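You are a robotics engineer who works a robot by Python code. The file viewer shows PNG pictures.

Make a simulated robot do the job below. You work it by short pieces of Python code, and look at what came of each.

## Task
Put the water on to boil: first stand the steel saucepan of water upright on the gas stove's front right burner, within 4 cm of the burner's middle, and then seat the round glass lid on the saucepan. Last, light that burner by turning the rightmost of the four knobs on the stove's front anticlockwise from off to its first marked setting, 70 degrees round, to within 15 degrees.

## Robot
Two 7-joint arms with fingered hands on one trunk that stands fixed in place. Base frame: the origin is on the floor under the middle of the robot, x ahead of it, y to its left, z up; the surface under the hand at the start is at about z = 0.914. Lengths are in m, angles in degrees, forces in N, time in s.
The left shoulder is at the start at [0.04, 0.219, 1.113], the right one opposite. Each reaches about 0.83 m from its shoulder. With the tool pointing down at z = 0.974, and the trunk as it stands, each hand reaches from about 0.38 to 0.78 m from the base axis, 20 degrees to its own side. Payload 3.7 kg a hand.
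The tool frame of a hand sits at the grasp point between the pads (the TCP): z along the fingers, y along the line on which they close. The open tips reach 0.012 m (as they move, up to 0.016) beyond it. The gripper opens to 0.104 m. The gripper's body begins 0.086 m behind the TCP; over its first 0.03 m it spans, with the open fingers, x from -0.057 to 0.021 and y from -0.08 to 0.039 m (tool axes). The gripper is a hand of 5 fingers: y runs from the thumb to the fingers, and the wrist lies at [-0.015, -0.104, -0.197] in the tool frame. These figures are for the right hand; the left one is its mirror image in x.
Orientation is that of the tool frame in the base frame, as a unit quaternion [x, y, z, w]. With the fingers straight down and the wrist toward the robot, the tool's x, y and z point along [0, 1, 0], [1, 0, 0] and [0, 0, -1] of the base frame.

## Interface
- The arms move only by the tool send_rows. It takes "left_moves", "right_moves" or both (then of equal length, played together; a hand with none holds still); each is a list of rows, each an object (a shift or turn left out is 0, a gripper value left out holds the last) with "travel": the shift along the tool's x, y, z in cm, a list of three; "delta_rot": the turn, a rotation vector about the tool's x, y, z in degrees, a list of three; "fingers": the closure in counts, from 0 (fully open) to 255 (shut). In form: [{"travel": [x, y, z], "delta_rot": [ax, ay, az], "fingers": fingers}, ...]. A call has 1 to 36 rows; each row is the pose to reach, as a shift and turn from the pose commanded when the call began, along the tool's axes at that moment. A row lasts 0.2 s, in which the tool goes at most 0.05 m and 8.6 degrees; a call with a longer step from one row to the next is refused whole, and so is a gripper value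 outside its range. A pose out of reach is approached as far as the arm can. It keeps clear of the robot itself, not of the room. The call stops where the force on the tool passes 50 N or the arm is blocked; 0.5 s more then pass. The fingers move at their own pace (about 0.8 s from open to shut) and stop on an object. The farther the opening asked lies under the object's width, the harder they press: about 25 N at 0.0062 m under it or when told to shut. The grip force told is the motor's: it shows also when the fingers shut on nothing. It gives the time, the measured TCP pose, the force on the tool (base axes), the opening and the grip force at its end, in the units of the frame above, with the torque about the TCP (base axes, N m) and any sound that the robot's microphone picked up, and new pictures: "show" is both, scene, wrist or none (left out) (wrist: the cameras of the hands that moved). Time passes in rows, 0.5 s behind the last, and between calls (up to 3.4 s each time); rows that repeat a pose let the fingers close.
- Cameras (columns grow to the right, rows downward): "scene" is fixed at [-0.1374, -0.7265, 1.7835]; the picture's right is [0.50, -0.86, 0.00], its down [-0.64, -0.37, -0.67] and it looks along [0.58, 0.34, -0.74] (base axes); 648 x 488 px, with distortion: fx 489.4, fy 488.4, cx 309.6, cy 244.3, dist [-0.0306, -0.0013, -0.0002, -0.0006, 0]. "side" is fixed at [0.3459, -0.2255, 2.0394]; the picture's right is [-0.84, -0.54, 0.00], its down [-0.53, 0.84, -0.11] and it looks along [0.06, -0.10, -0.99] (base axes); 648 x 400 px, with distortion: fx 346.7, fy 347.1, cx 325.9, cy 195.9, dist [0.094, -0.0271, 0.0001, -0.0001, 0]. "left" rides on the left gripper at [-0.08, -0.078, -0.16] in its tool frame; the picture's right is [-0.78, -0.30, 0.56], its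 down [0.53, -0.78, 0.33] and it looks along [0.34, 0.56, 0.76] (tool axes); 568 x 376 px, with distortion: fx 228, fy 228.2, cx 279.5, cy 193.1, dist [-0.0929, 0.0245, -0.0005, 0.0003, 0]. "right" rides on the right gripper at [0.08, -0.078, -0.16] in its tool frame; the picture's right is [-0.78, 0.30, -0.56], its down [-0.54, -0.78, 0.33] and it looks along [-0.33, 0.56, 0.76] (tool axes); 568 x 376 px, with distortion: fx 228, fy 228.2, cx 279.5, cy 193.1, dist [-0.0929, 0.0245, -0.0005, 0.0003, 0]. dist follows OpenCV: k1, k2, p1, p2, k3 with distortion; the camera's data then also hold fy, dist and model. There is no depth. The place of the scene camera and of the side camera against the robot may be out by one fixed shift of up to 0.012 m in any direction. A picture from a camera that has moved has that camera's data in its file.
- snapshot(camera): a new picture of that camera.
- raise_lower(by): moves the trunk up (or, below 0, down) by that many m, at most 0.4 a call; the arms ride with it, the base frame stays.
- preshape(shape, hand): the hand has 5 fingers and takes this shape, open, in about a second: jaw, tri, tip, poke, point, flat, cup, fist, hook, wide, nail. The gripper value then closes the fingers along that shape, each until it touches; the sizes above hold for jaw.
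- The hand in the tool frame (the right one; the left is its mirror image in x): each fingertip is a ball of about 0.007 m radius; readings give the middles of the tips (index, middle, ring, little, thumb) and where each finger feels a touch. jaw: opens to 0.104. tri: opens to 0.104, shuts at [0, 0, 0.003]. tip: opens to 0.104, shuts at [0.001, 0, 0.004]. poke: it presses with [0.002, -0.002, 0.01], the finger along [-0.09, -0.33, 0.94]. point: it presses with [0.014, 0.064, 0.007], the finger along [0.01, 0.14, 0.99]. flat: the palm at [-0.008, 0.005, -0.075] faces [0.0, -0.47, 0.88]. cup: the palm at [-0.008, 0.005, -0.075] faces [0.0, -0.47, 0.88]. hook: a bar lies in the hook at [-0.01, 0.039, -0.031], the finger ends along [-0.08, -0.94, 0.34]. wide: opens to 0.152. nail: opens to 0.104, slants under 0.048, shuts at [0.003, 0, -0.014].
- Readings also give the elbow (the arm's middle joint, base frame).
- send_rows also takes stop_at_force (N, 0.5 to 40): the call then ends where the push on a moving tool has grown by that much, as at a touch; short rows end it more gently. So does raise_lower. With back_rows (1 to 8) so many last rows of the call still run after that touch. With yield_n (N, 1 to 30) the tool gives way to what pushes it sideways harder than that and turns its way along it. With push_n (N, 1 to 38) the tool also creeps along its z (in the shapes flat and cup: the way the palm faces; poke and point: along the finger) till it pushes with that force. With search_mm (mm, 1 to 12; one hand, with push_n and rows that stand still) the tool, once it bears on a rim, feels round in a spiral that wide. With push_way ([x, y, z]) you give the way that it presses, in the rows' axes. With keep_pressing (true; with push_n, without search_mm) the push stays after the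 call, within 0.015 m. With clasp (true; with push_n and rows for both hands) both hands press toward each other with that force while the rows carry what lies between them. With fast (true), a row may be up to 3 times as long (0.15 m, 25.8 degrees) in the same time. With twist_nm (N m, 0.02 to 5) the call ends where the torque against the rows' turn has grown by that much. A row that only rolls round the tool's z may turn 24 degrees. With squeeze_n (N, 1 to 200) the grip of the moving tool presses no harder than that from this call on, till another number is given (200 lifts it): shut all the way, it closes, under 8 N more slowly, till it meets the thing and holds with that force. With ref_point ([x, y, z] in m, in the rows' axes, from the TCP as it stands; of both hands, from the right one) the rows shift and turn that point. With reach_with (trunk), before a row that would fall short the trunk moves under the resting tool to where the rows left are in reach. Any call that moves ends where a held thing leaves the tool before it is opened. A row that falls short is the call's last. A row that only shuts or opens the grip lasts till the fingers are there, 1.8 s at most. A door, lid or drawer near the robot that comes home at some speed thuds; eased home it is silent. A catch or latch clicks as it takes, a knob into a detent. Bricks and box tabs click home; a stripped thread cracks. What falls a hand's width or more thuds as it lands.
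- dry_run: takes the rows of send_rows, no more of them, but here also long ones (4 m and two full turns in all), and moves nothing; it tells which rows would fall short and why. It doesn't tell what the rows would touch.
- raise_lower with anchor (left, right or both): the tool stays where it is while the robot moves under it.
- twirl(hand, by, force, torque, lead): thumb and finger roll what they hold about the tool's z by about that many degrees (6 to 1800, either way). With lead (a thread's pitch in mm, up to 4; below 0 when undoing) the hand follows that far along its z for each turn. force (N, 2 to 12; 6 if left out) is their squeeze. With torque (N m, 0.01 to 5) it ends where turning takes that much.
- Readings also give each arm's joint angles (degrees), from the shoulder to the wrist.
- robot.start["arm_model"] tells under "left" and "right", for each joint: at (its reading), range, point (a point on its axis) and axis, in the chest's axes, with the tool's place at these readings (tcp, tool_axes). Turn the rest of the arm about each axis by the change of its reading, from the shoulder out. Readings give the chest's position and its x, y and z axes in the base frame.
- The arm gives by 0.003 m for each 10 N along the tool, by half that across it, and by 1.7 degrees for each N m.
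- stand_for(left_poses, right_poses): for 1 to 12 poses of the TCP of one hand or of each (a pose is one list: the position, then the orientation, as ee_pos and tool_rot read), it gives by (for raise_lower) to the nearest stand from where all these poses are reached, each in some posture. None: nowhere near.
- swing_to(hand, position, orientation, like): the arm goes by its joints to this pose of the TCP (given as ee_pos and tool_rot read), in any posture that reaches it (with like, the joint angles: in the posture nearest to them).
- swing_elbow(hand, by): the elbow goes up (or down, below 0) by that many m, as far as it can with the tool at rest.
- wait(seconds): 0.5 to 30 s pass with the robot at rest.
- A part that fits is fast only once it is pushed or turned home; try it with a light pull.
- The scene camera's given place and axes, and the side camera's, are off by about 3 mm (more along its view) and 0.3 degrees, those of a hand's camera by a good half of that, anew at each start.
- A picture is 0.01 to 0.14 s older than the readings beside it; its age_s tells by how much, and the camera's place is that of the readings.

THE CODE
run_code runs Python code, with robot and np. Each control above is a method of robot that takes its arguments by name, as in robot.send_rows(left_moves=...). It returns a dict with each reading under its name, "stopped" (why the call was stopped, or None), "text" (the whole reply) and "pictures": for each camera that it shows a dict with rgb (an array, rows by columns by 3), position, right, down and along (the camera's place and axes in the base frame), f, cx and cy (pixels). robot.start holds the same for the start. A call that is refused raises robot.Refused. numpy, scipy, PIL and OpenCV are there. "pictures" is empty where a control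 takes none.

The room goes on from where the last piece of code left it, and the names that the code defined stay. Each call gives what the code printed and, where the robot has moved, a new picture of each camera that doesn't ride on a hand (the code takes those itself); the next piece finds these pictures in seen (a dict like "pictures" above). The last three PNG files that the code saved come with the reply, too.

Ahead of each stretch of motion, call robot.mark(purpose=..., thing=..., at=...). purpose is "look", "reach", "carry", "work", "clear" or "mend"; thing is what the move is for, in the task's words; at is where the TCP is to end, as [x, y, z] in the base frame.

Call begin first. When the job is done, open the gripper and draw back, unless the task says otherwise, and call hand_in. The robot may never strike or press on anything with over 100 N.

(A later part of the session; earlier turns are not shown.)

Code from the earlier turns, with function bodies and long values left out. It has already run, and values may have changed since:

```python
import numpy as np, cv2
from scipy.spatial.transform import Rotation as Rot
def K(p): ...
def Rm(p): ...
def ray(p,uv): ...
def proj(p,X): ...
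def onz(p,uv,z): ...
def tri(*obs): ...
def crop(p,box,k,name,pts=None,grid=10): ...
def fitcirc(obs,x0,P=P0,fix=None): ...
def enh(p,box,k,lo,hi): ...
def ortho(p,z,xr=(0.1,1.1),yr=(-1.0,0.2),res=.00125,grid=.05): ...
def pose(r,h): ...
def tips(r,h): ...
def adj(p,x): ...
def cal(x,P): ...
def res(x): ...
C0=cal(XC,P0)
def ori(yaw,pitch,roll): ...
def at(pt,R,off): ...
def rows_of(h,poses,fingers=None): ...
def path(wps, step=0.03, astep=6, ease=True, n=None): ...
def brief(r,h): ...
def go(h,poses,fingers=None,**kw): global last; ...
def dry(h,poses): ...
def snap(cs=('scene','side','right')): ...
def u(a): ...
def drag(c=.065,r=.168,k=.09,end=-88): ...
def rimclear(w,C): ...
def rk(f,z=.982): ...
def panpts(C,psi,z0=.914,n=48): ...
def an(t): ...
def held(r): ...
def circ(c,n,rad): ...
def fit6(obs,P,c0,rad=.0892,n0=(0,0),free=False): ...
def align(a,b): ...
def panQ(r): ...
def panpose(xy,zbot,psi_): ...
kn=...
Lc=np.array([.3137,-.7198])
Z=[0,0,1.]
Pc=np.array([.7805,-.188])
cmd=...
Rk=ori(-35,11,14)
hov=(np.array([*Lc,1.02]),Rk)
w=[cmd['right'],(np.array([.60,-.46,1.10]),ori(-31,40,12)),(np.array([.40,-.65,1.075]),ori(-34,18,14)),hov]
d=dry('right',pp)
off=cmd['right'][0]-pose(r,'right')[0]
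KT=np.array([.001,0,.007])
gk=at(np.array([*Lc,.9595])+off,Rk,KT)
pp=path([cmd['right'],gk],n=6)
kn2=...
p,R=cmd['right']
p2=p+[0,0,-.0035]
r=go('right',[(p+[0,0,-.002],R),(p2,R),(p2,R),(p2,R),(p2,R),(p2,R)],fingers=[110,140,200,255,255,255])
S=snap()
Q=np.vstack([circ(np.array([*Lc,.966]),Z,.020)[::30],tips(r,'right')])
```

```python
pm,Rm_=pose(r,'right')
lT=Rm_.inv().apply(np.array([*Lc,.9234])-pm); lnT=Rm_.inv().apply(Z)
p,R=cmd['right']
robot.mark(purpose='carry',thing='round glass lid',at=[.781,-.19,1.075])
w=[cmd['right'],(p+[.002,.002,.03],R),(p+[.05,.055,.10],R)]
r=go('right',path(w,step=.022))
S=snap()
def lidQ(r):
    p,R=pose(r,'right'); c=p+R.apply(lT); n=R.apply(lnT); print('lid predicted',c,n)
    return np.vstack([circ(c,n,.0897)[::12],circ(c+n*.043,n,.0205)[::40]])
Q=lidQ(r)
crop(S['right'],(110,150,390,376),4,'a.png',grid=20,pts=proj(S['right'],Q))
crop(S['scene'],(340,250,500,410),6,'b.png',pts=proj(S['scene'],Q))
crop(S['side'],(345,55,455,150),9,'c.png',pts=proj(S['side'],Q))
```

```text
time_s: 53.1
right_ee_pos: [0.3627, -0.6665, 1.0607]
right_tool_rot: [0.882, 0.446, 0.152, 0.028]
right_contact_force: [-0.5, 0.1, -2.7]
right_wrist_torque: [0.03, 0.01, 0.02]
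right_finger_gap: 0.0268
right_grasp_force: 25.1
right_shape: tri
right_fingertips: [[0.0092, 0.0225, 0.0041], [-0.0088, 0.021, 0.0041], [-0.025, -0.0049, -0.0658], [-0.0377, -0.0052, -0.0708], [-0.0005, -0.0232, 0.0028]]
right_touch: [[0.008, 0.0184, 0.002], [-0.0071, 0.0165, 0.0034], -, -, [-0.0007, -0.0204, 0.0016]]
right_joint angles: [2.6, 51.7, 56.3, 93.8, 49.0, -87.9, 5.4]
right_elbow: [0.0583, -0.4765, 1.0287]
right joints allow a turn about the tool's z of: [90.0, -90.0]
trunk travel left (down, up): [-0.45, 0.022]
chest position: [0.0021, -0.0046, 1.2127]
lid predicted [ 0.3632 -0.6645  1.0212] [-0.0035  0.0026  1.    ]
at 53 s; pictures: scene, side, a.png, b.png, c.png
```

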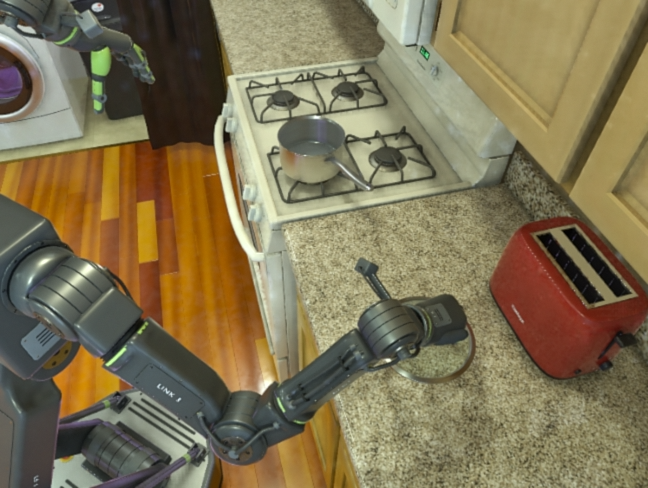

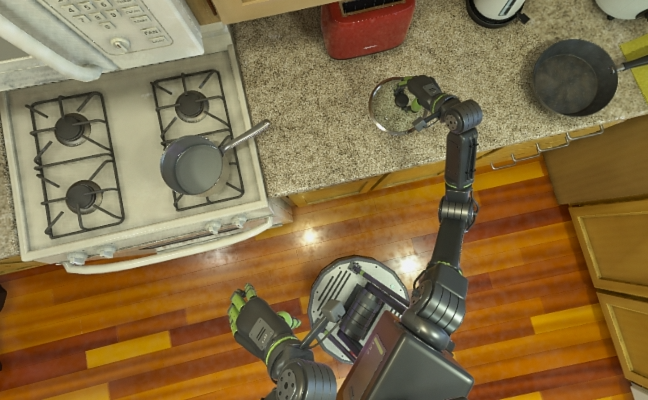

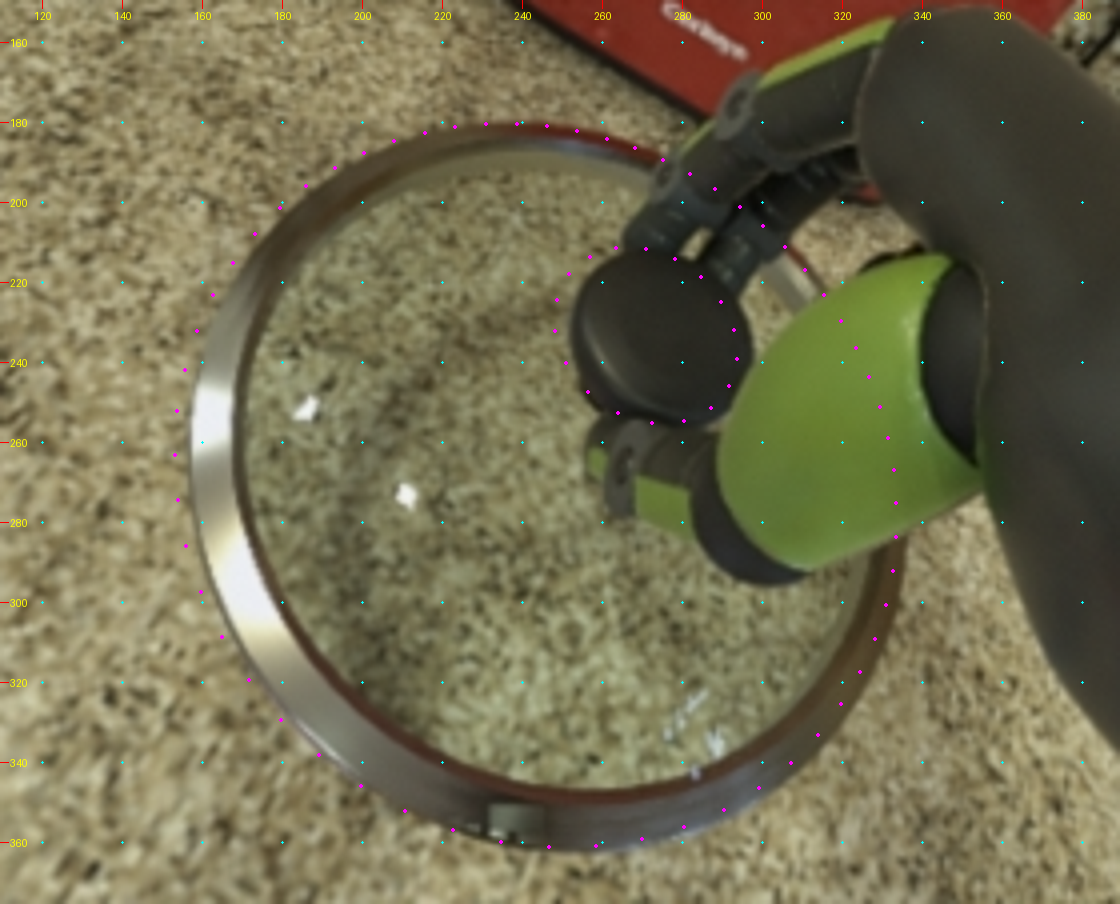

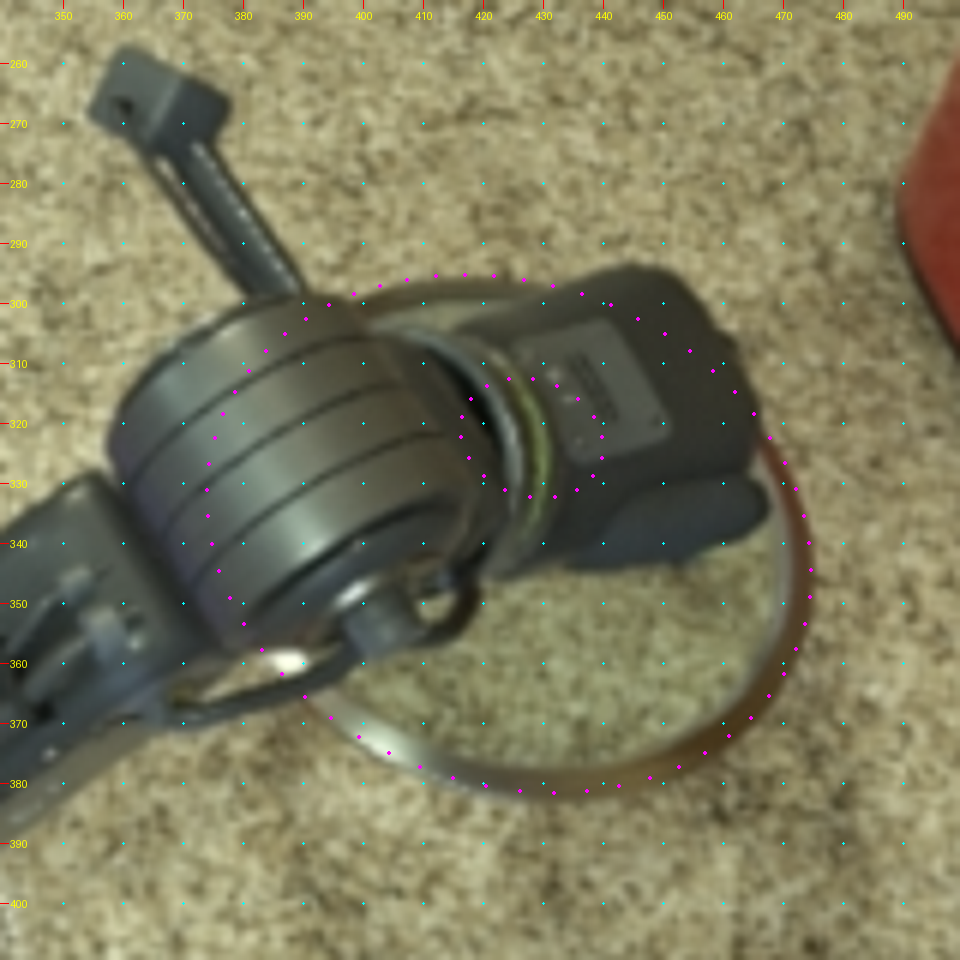

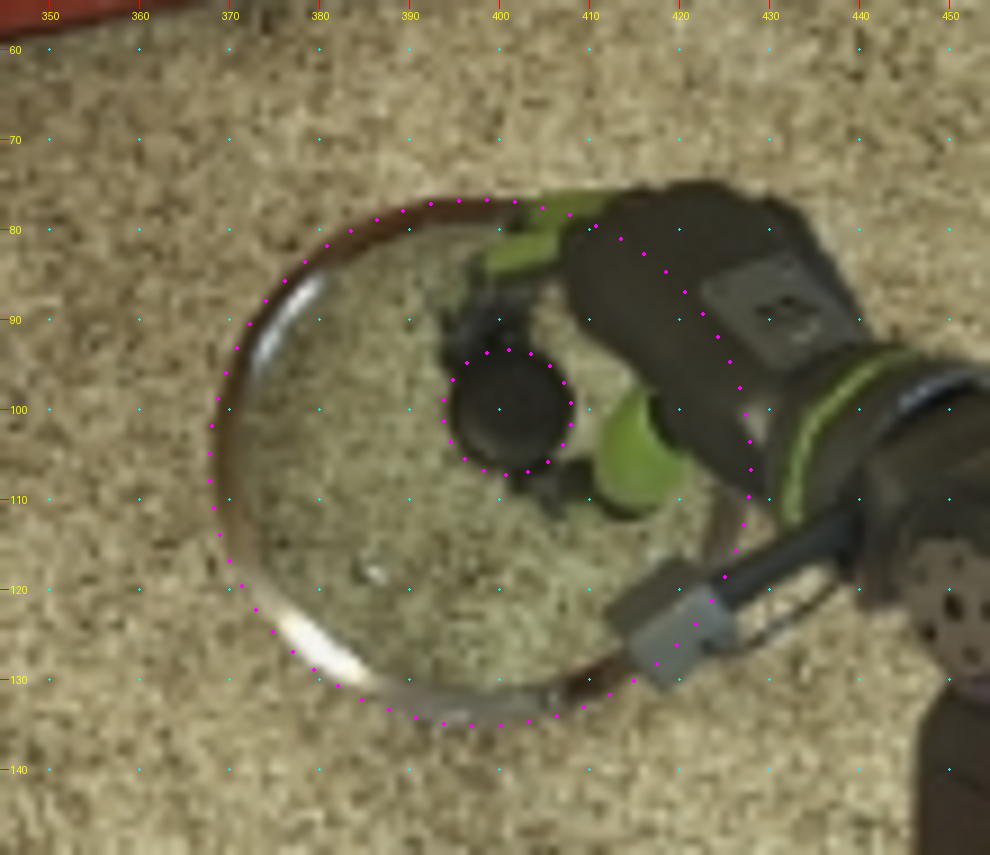

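```python
SL=snap(('scene','side','left'))
Q=circ(np.array([*Pc,1.030]),Z,.0892)[::12]
crop(SL['scene'],(265,105,385,205),9,'b.png',pts=proj(SL['scene'],Q))
crop(SL['side'],(150,115,275,205),9,'c.png',pts=proj(SL['side'],Q))
crop(SL['left'],(270,40,420,190),7,'a.png',grid=10,pts=proj(SL['left'],Q))
```

```text
at 53 s; pictures: b.png, c.png, a.png
```

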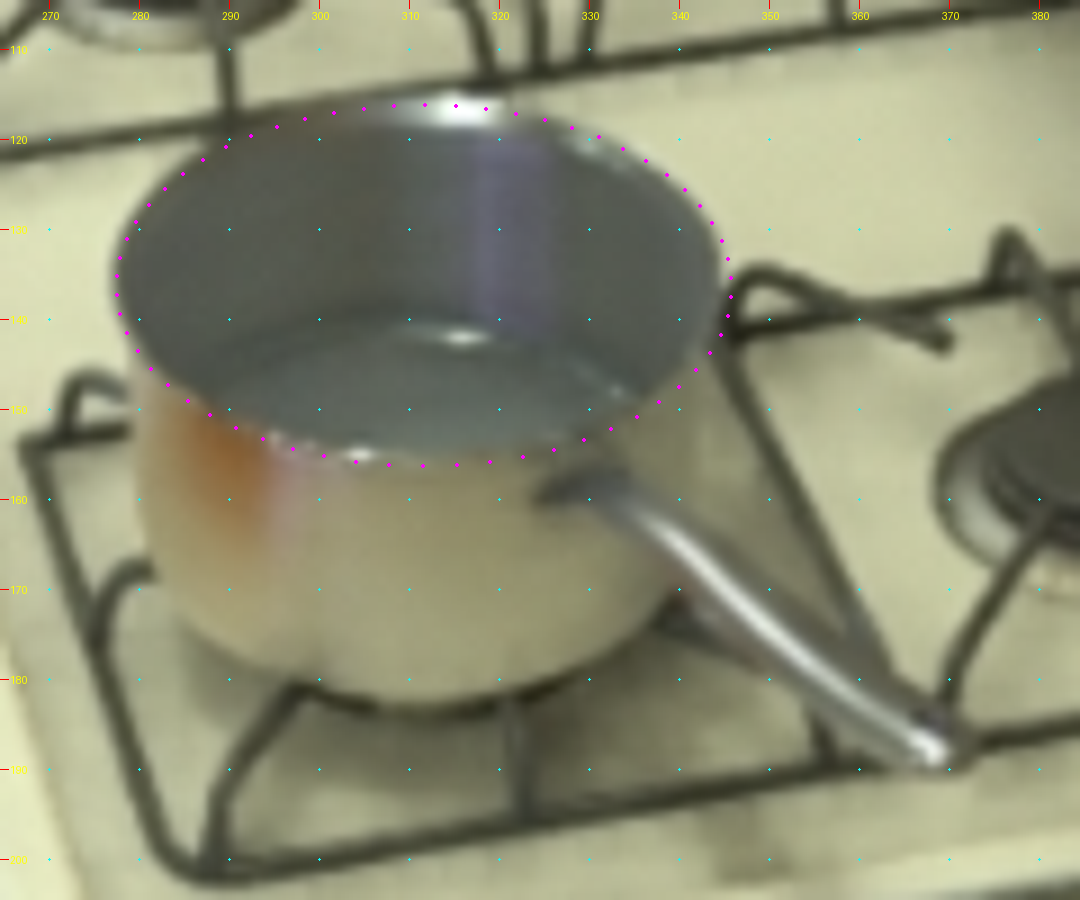

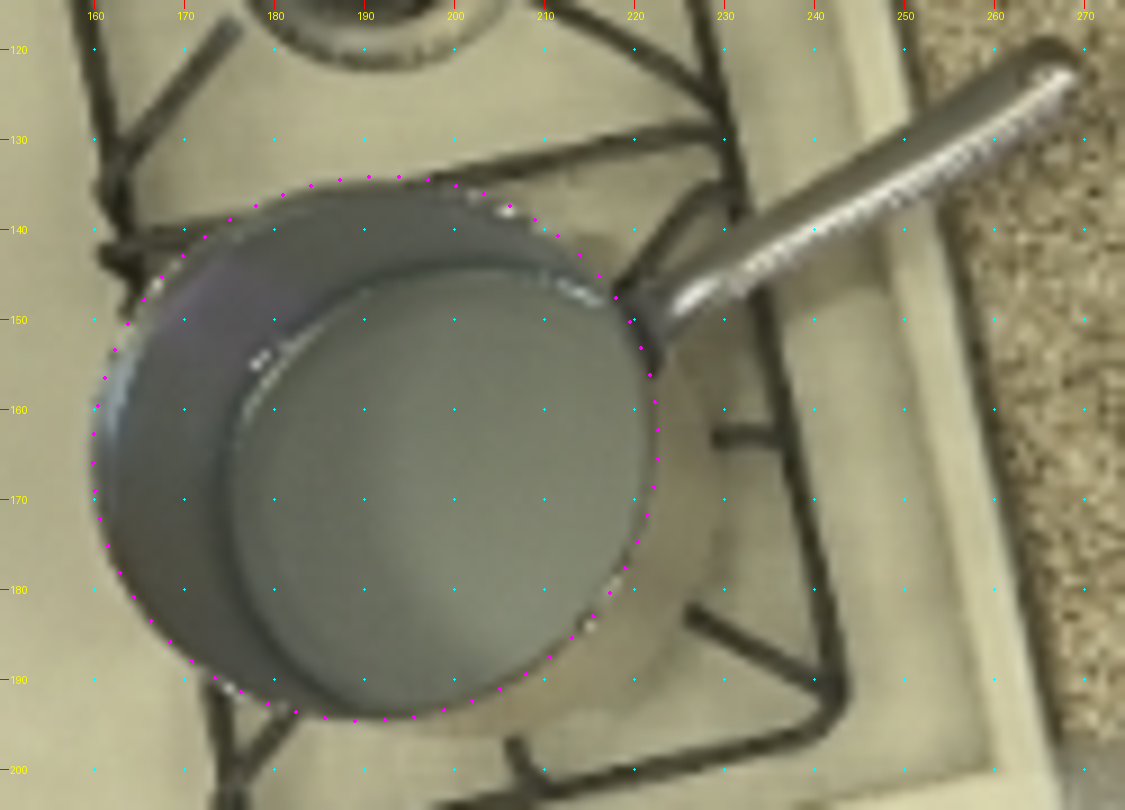

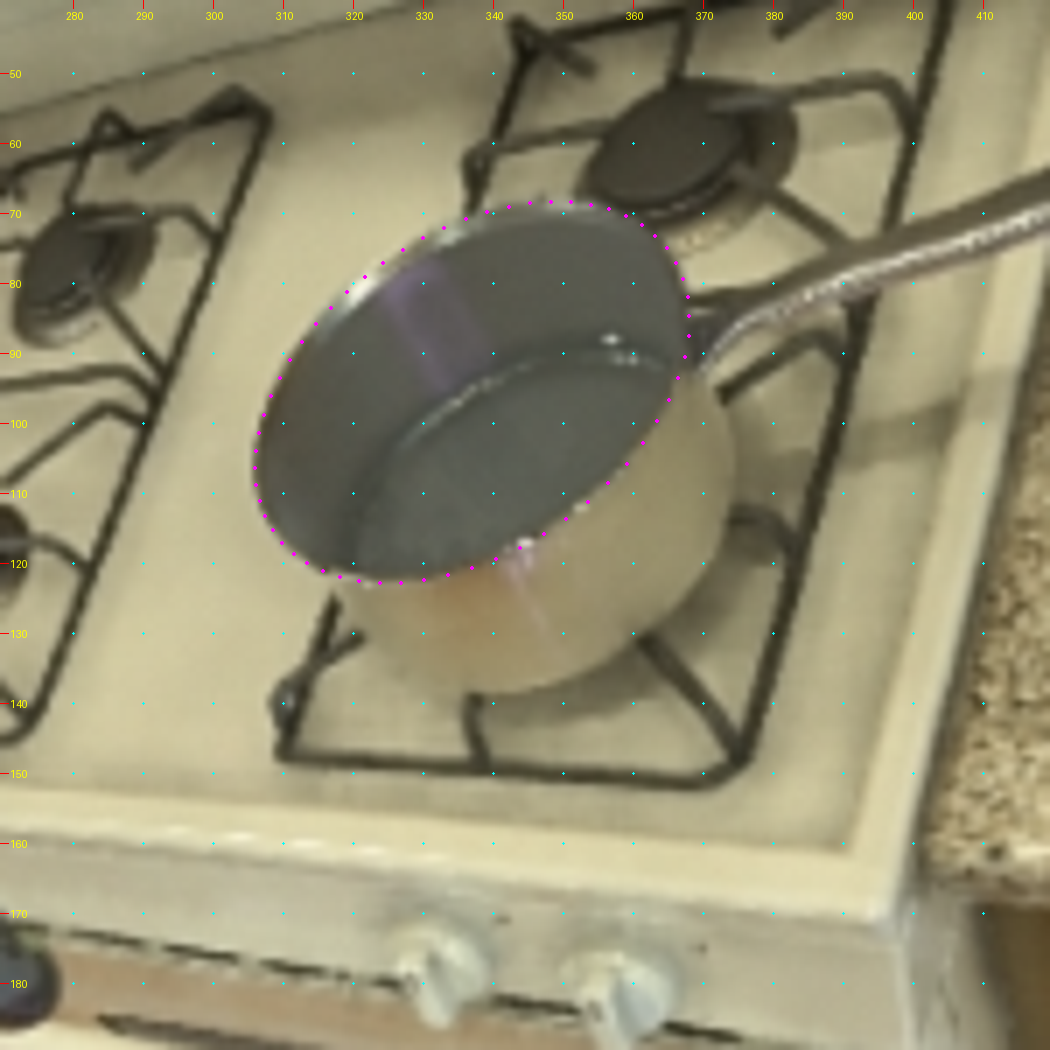

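```python
Pc=np.array([.7804,-.1873])
pm,Rm_=pose(r,'right'); off=cmd['right'][0]-pm; print(off)
Rp=ori(-20,11,14)
w=[cmd['right'],at([.50,-.53,1.08],ori(-31,11,14),lT),at([.68,-.31,1.09],ori(-24,11,14),lT),at([*(Pc+[.001,0]),1.062],Rp,lT)]
pp=path(w,step=.032)
print(len(pp)); d=dry('right',pp+[at([*Pc,1.025],Rp,lT)])
if 'every row' in d['text']:
    r=go('right',pp)
    S=snap(('scene','side','right','left'))
    Q=np.vstack([lidQ(r),circ(np.array([*Pc,1.031]),Z,.0892)[::24]])
    crop(S['scene'],(260,80,380,190),9,'b.png',pts=proj(S['scene'],Q))
    crop(S['side'],(140,115,250,210),9,'c.png',pts=proj(S['side'],Q))
    crop(S['right'],(110,150,390,376),4,'a.png',grid=20,pts=proj(S['right'],Q))
```

```text
[0.0007 0.     0.0007]
23
every row is in reach
right fingertips at the last pose, as now bent (base frame): [[0.804, -0.189, 1.068], [0.797, -0.205, 1.064], [0.75, -0.221, 1.122], [0.744, -0.232, 1.123], [0.759, -0.181, 1.058]]
time_s: 58.5
right_ee_pos: [0.7804, -0.1877, 1.1021]
right_tool_rot: [0.815, 0.559, 0.155, 0.01]
right_contact_force: [-0.1, -0.2, -3.1]
right_wrist_torque: [-0.04, -0.02, 0.02]
right_finger_gap: 0.0266
right_grasp_force: 25.1
right_shape: tri
right_fingertips: [[0.008, 0.0209, 0.0042], [-0.0087, 0.0201, 0.0041], [-0.0247, -0.0036, -0.066], [-0.0377, -0.0052, -0.0708], [0.0001, -0.0226, 0.0032]]
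right_touch: [[0.0079, 0.018, 0.0023], [-0.0066, 0.0172, 0.0026], -, -, [-0.001, -0.0211, 0.0009]]
right_joint angles: [79.6, 7.2, -30.9, 39.2, 16.4, -66.1, 40.4]
right_elbow: [0.3521, -0.246, 1.1689]
right joints allow a turn about the tool's z of: [20.0, -50.0]
trunk travel left (down, up): [-0.45, 0.022]
chest position: [0.0043, -0.0014, 1.213]
lid predicted [ 0.7805 -0.1858  1.0626] [-0.0078  0.0048  1.    ]
at 59 s; pictures: scene, side, b.png, c.png, a.png
```

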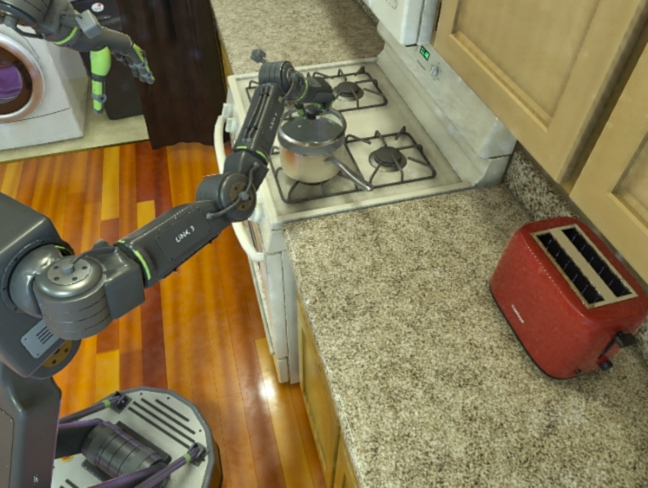

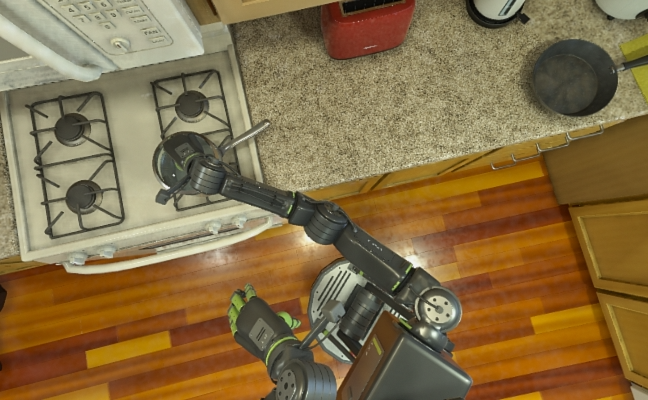

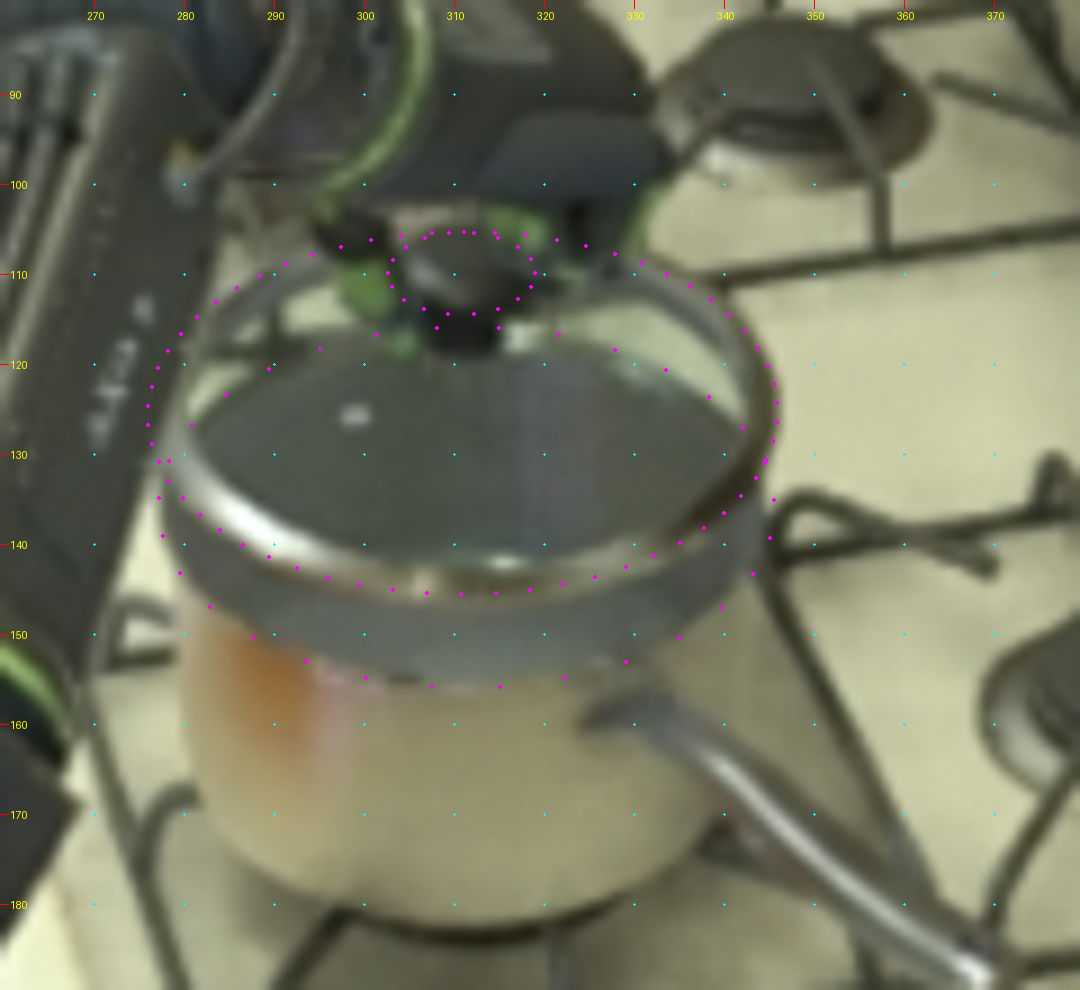

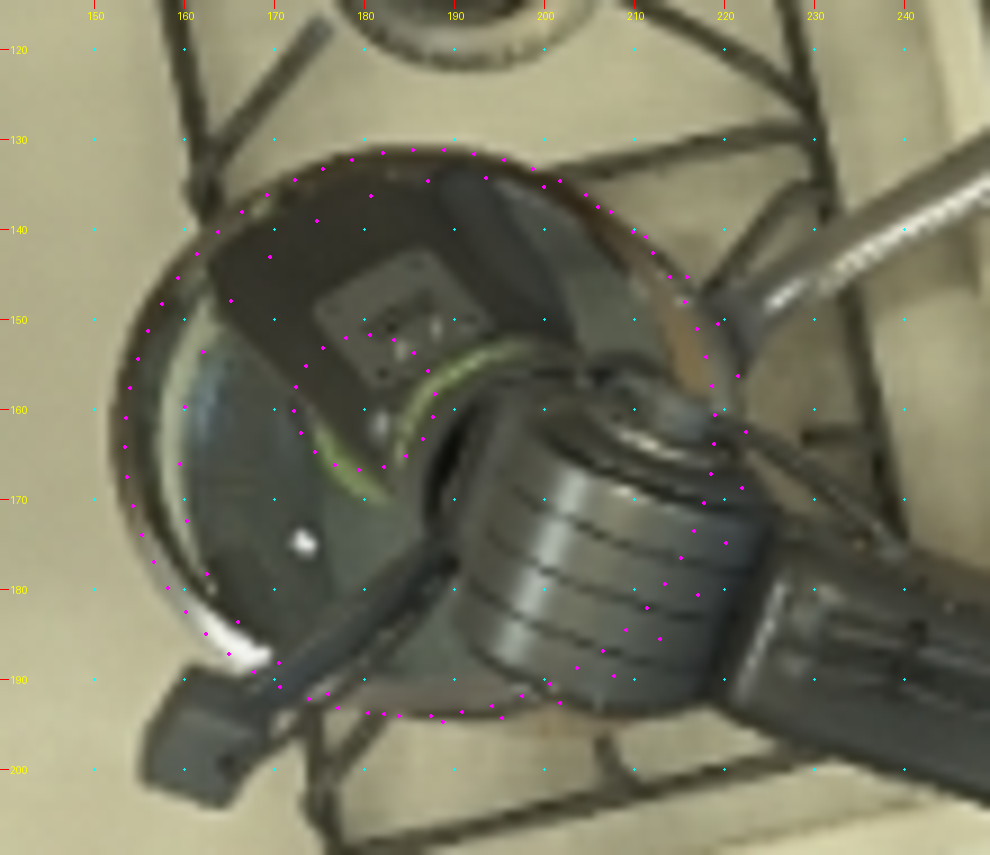

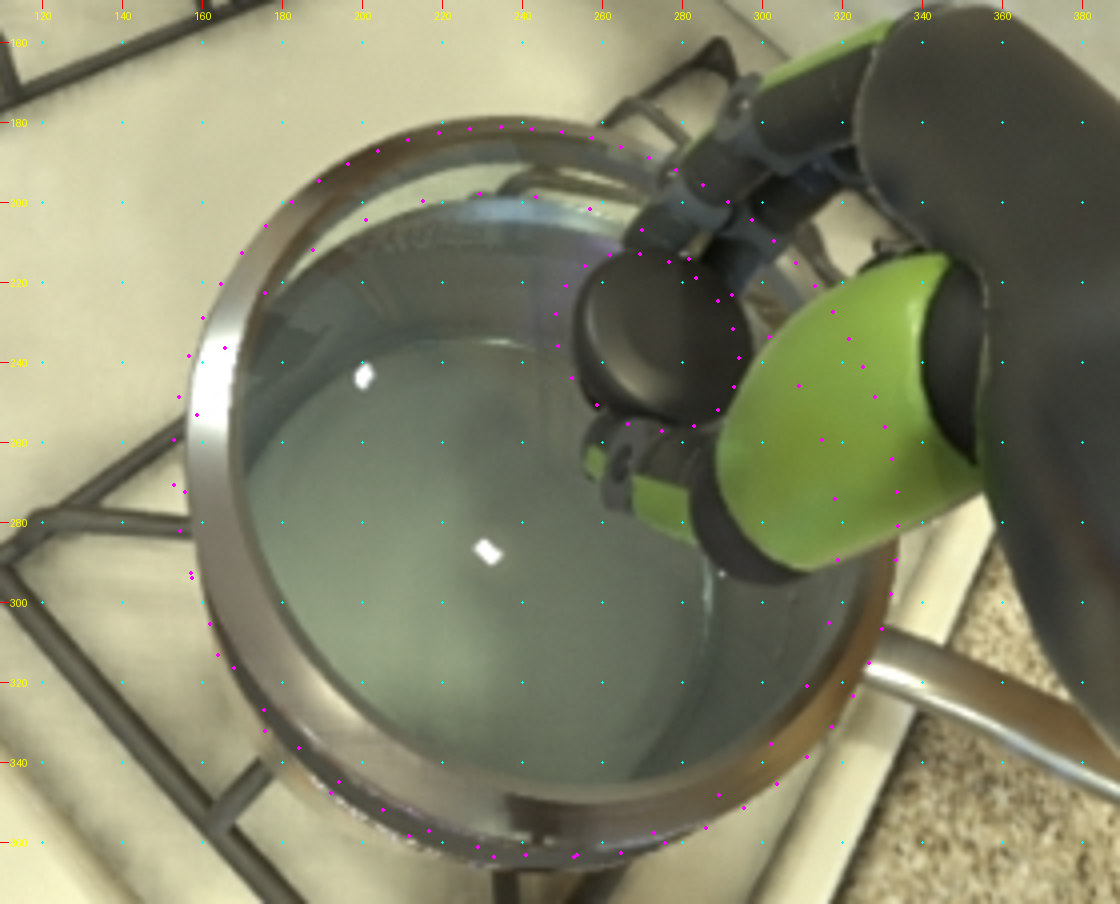

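```python
obl={'scene':[(277,131),(282,138.5),(290,143),(300,146),(312,147),(324,145),(335,141),(343,134),(346.3,125),(344,117),(337,111),(286,111.5)],
'side':[(151.7,162),(153.5,151),(158,143),(166,136),(176,131.8),(186,130.5),(196,132),(206,136.7),(153,172),(157.5,181),(164,187.5)],
'right':[(155.5,258),(157,240),(162,224),(173,207),(190,192),(210,182.5),(235,178.3),(260,181.5),(157.5,280),(163,302),(175,324),(195,345),(220,359),(250,364),(280,358.5),(300,348),(318,330),(329,308),(333.5,288)]}
obp={'scene':[(277.2,137),(280,144.5),(287,150.5),(297,154.5),(311,156),(323,154.3),(335,149.5),(343,142),(297,117),(322,117),(335,121.5)],
'right':[(182,218),(195,208.5),(210,202),(232,198.2),(255,200.5),(265,203.5),(192,348),(210,359.5),(230,366),(250,367),(265,364.5)]}
print('lid'); cl,nl=fit6(obl,S,[.783,-.186,1.062],rad=.0900)
print('lid, fixed cams'); fit6({k:obl[k] for k in ['scene','side']},S,[.783,-.186,1.062],rad=.0900)
print('lid level',fitcirc(obl,[.78,-.186,1.06,.09],P=S))
print('pan',fitcirc(obp,[.78,-.186,1.03,.09],P=S))
for c in ['right','scene']:
    print(c,'lid',fitcirc({c:obl[c]},[.78,-.186,1.06,.09],P=S,fix=1.0626)[0],'pan',fitcirc({c:obp[c]},[.78,-.186,1.03,.09],P=S,fix=1.031)[0])
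crop(S['left'],(285,40,400,150),9,'a.png',grid=10,pts=proj(S['left'],Q))
```

```text
lid
centre [ 0.7815 -0.1862  1.0633] normal [-0.0719 -0.0066  0.9974] tilt 4.1 rms 0.68 rad 0.09
lid, fixed cams
centre [ 0.7855 -0.1845  1.0589] normal [-0.0625  0.0049  0.998 ] tilt 3.6 rms 0.49 rad 0.09
lid level (array([ 0.7839, -0.1863,  1.0598,  0.0922]), np.float64(0.0019053269931731335))
pan (array([ 0.7782, -0.1874,  1.033 ,  0.0892]), np.float64(0.001093632506544613))
right lid [ 0.7833 -0.1872  1.06    0.0912] pan [ 0.7794 -0.1904  1.0338  0.0907]
scene lid [ 0.7788 -0.1871  1.0578  0.0921] pan [ 0.78   -0.1852  1.0302  0.0893]
at 59 s; pictures: a.png
```

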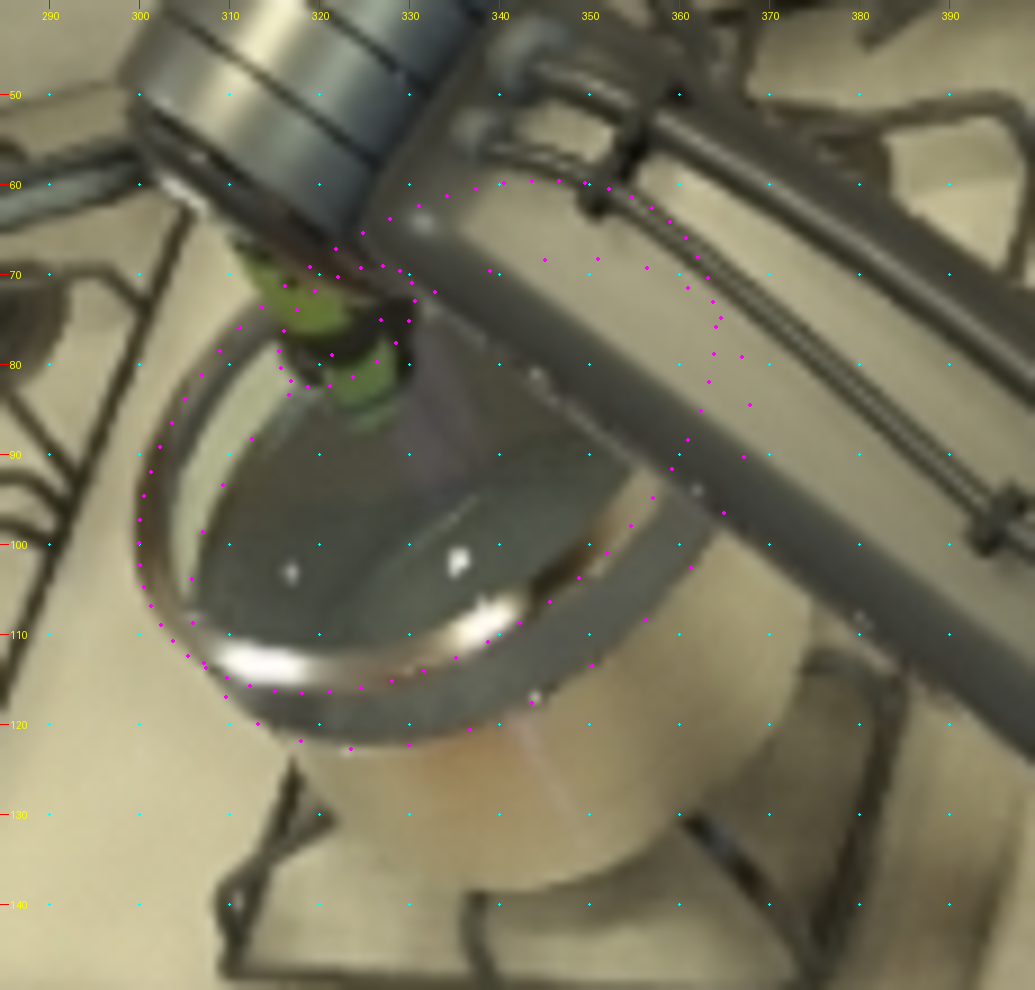

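```python
p,R=cmd['right']; c0=p+R.apply(lT)
R2=Rot.from_euler('y',1.5,degrees=True)*R
xy=c0[:2]+[-.003,-.0015]
w1=at([*xy,1.045],R2,lT); w2=at([*xy,1.022],R2,lT)
r=go('right',path([cmd['right'],w1],n=3,ease=False)+path([w1,w2],n=9,ease=False),stop_at_force=4)
S=snap(('scene','side','right','left'))
Q=np.vstack([lidQ(r),circ(np.array([*Pc,1.031]),Z,.0892)[::24]])
crop(S['scene'],(260,80,380,190),9,'b.png')
crop(S['side'],(140,115,250,210),9,'c.png',pts=proj(S['side'],Q))
crop(S['right'],(110,150,390,376),4,'a.png',grid=20)
```

```text
time_s: 60.9
right_ee_pos: [0.7787, -0.1914, 1.0766]
right_tool_rot: [0.817, 0.558, 0.143, 0.002]
right_contact_force: [-0.8, 1.2, -2.5]
right_wrist_torque: [0.0, 0.07, -0.01]
right_finger_gap: 0.026
right_grasp_force: 25.5
right_shape: tri
right_fingertips: [[0.008, 0.0209, 0.0042], [-0.0087, 0.0201, 0.0041], [-0.0247, -0.0036, -0.066], [-0.0377, -0.0052, -0.0708], [0.0001, -0.0226, 0.0032]]
right_touch: [[0.0077, 0.0187, 0.003], [-0.0068, 0.0161, 0.003], -, -, [-0.0014, -0.0208, 0.0018]]
right_joint angles: [77.7, 7.2, -30.6, 38.4, 16.5, -65.2, 40.1]
right_elbow: [0.3529, -0.251, 1.1623]
right joints allow a turn about the tool's z of: [20.0, -40.0]
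trunk travel left (down, up): [-0.449, 0.022]
chest position: [0.0041, -0.0011, 1.213]
stopped in row 9 (right hand): the force on the tool changed by as much as was asked; the commanded pose now lies on the row's line, as far along as the tool got
lid predicted [ 0.7777 -0.1895  1.0371] [0.0213 0.0048 0.9998]
at 61 s; pictures: scene, side, b.png, c.png, a.png
```

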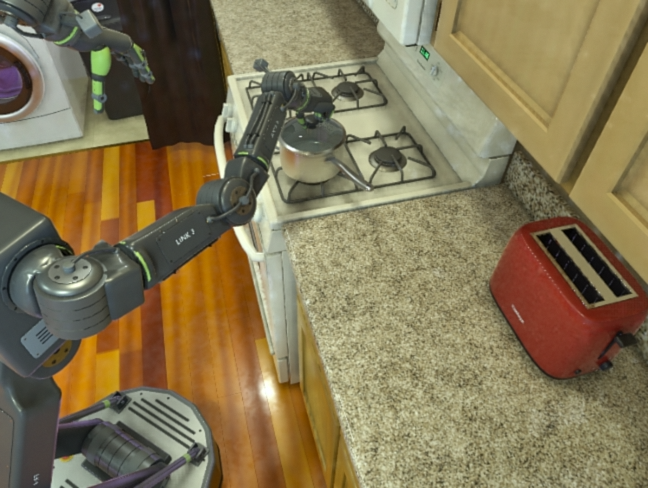

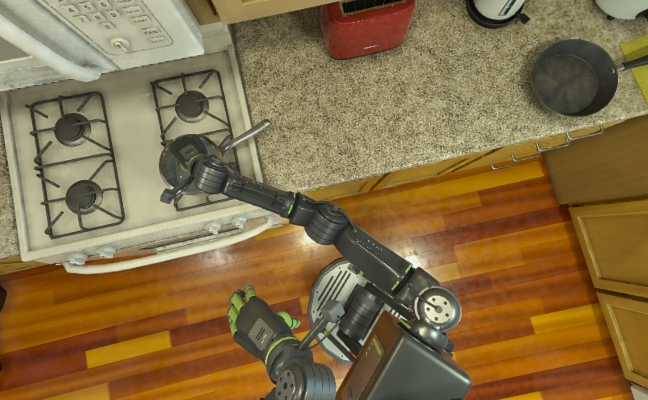

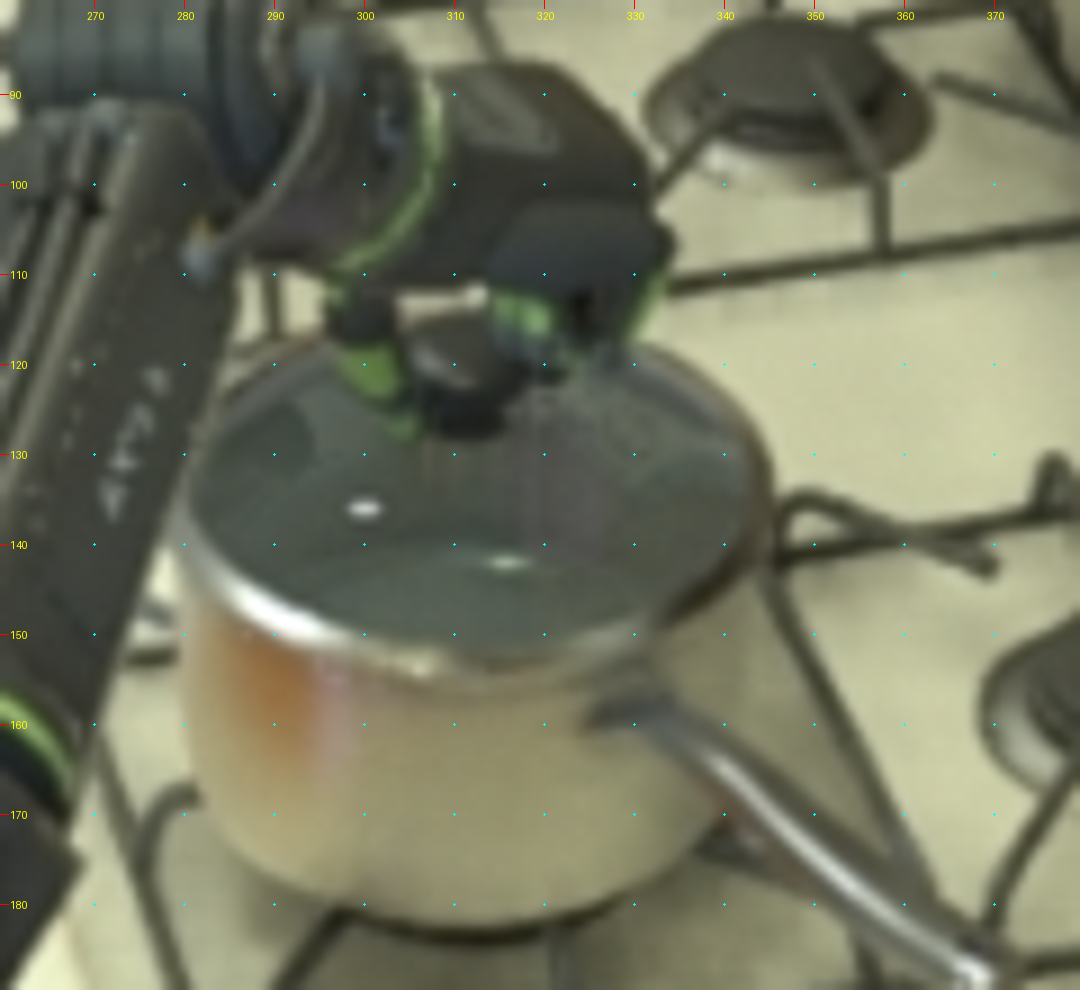

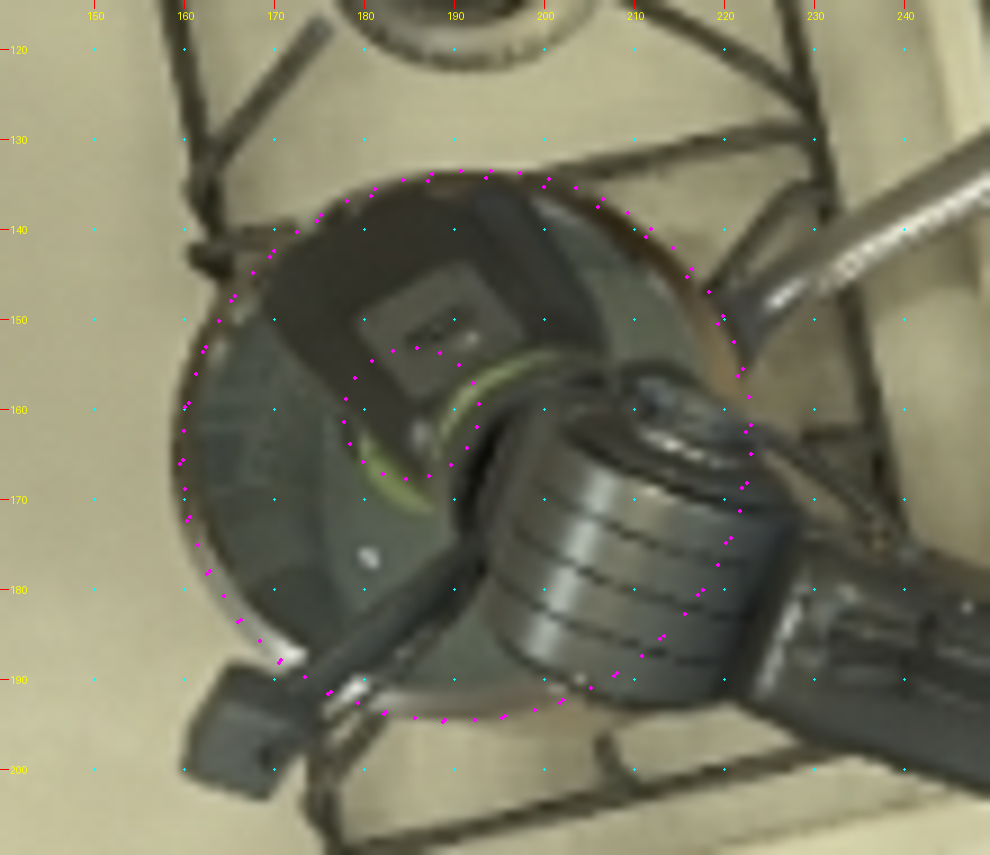

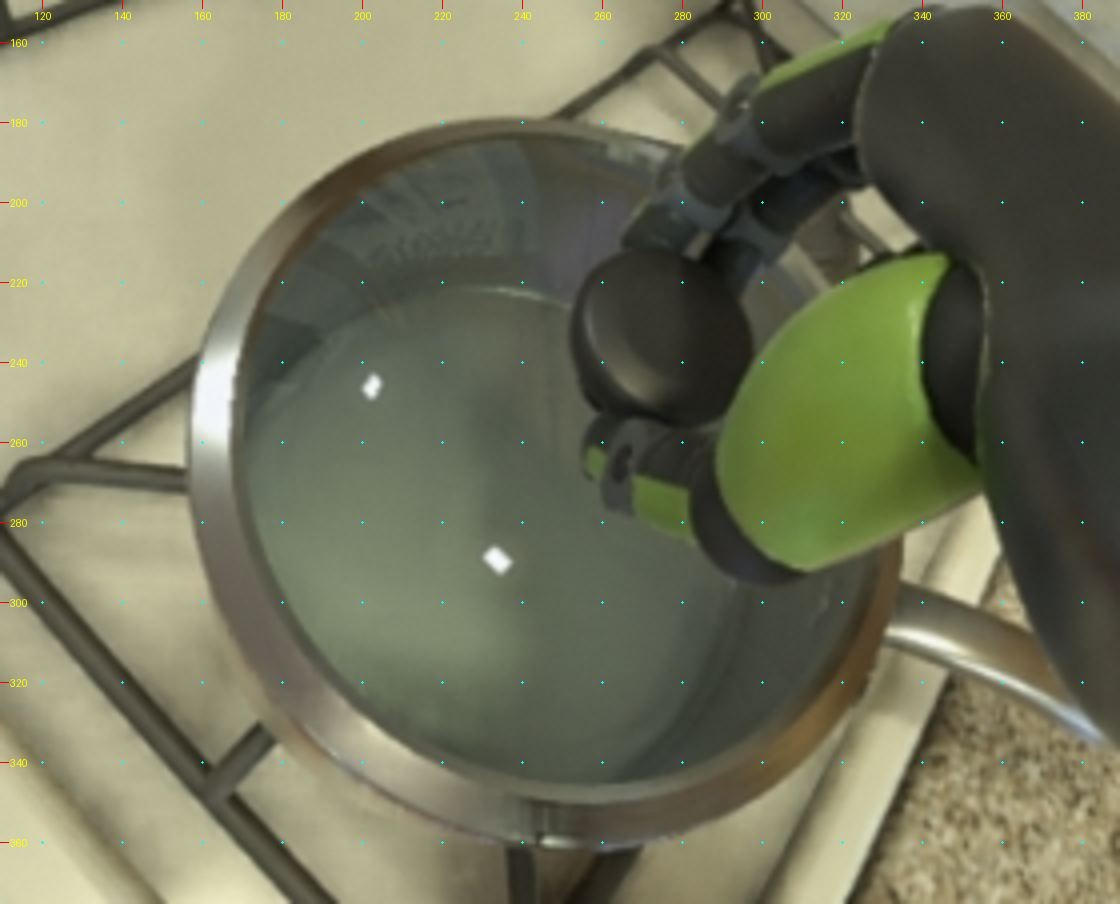

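```python
p,R=pose(r,'right'); p2=p+[0,0,-.002]
r=go('right',[(p2,R)]*2)
robot.mark(purpose='clear',thing='round glass lid',at=(p+[-.01,0,.06]).round(3).tolist())
r=go('right',[(p2,R)],fingers=85)
S=snap(('scene','side','right','left'))
crop(S['scene'],(260,80,380,190),9,'b.png')
crop(S['right'],(110,150,390,376),4,'a.png',grid=20)
```

```text
time_s: 61.5
right_ee_pos: [0.7775, -0.1906, 1.076]
right_tool_rot: [0.817, 0.558, 0.143, 0.001]
right_contact_force: [0.1, 0.9, -1.3]
right_wrist_torque: [0.0, 0.2, 0.04]
right_finger_gap: 0.0262
right_grasp_force: 24.8
right_shape: tri
right_fingertips: [[0.008, 0.0209, 0.0042], [-0.0087, 0.0201, 0.0041], [-0.0247, -0.0036, -0.066], [-0.0377, -0.0052, -0.0708], [0.0001, -0.0226, 0.0032]]
right_touch: [[0.0078, 0.0181, 0.0027], [-0.0062, 0.017, 0.0034], -, -, [-0.0025, -0.0216, 0.0016]]
right_joint angles: [77.7, 7.2, -30.6, 38.2, 16.6, -65.0, 39.9]
right_elbow: [0.3529, -0.251, 1.1623]
right joints allow a turn about the tool's z of: [20.0, -40.0]
trunk travel left (down, up): [-0.449, 0.022]
chest position: [0.004, -0.0004, 1.2112]
time_s: 63.0
right_ee_pos: [0.7793, -0.1907, 1.0753]
right_tool_rot: [0.817, 0.558, 0.144, 0.002]
right_contact_force: [0.1, -0.1, 0.0]
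right_mean force: [-0.22, 0.32, 0.42]
right_wrist_torque: [0.02, -0.02, -0.02]
right_finger_gap: 0.0697
right_grasp_force: 0.0
right_shape: tri
right_fingertips: [[0.0084, 0.0415, 0.0035], [-0.0083, 0.0428, 0.0038], [-0.0251, -0.0074, -0.0587], [-0.0363, -0.0089, -0.062], [0.0003, -0.0424, 0.0023]]
right_joint angles: [77.3, 7.4, -30.6, 38.8, 16.5, -64.9, 40.1]
right_elbow: [0.3512, -0.2501, 1.1587]
right joints allow a turn about the tool's z of: [20.0, -40.0]
trunk travel left (down, up): [-0.449, 0.022]
chest position: [0.0039, -0.0007, 1.2112]
at 63 s; pictures: scene, side, b.png, a.png
```

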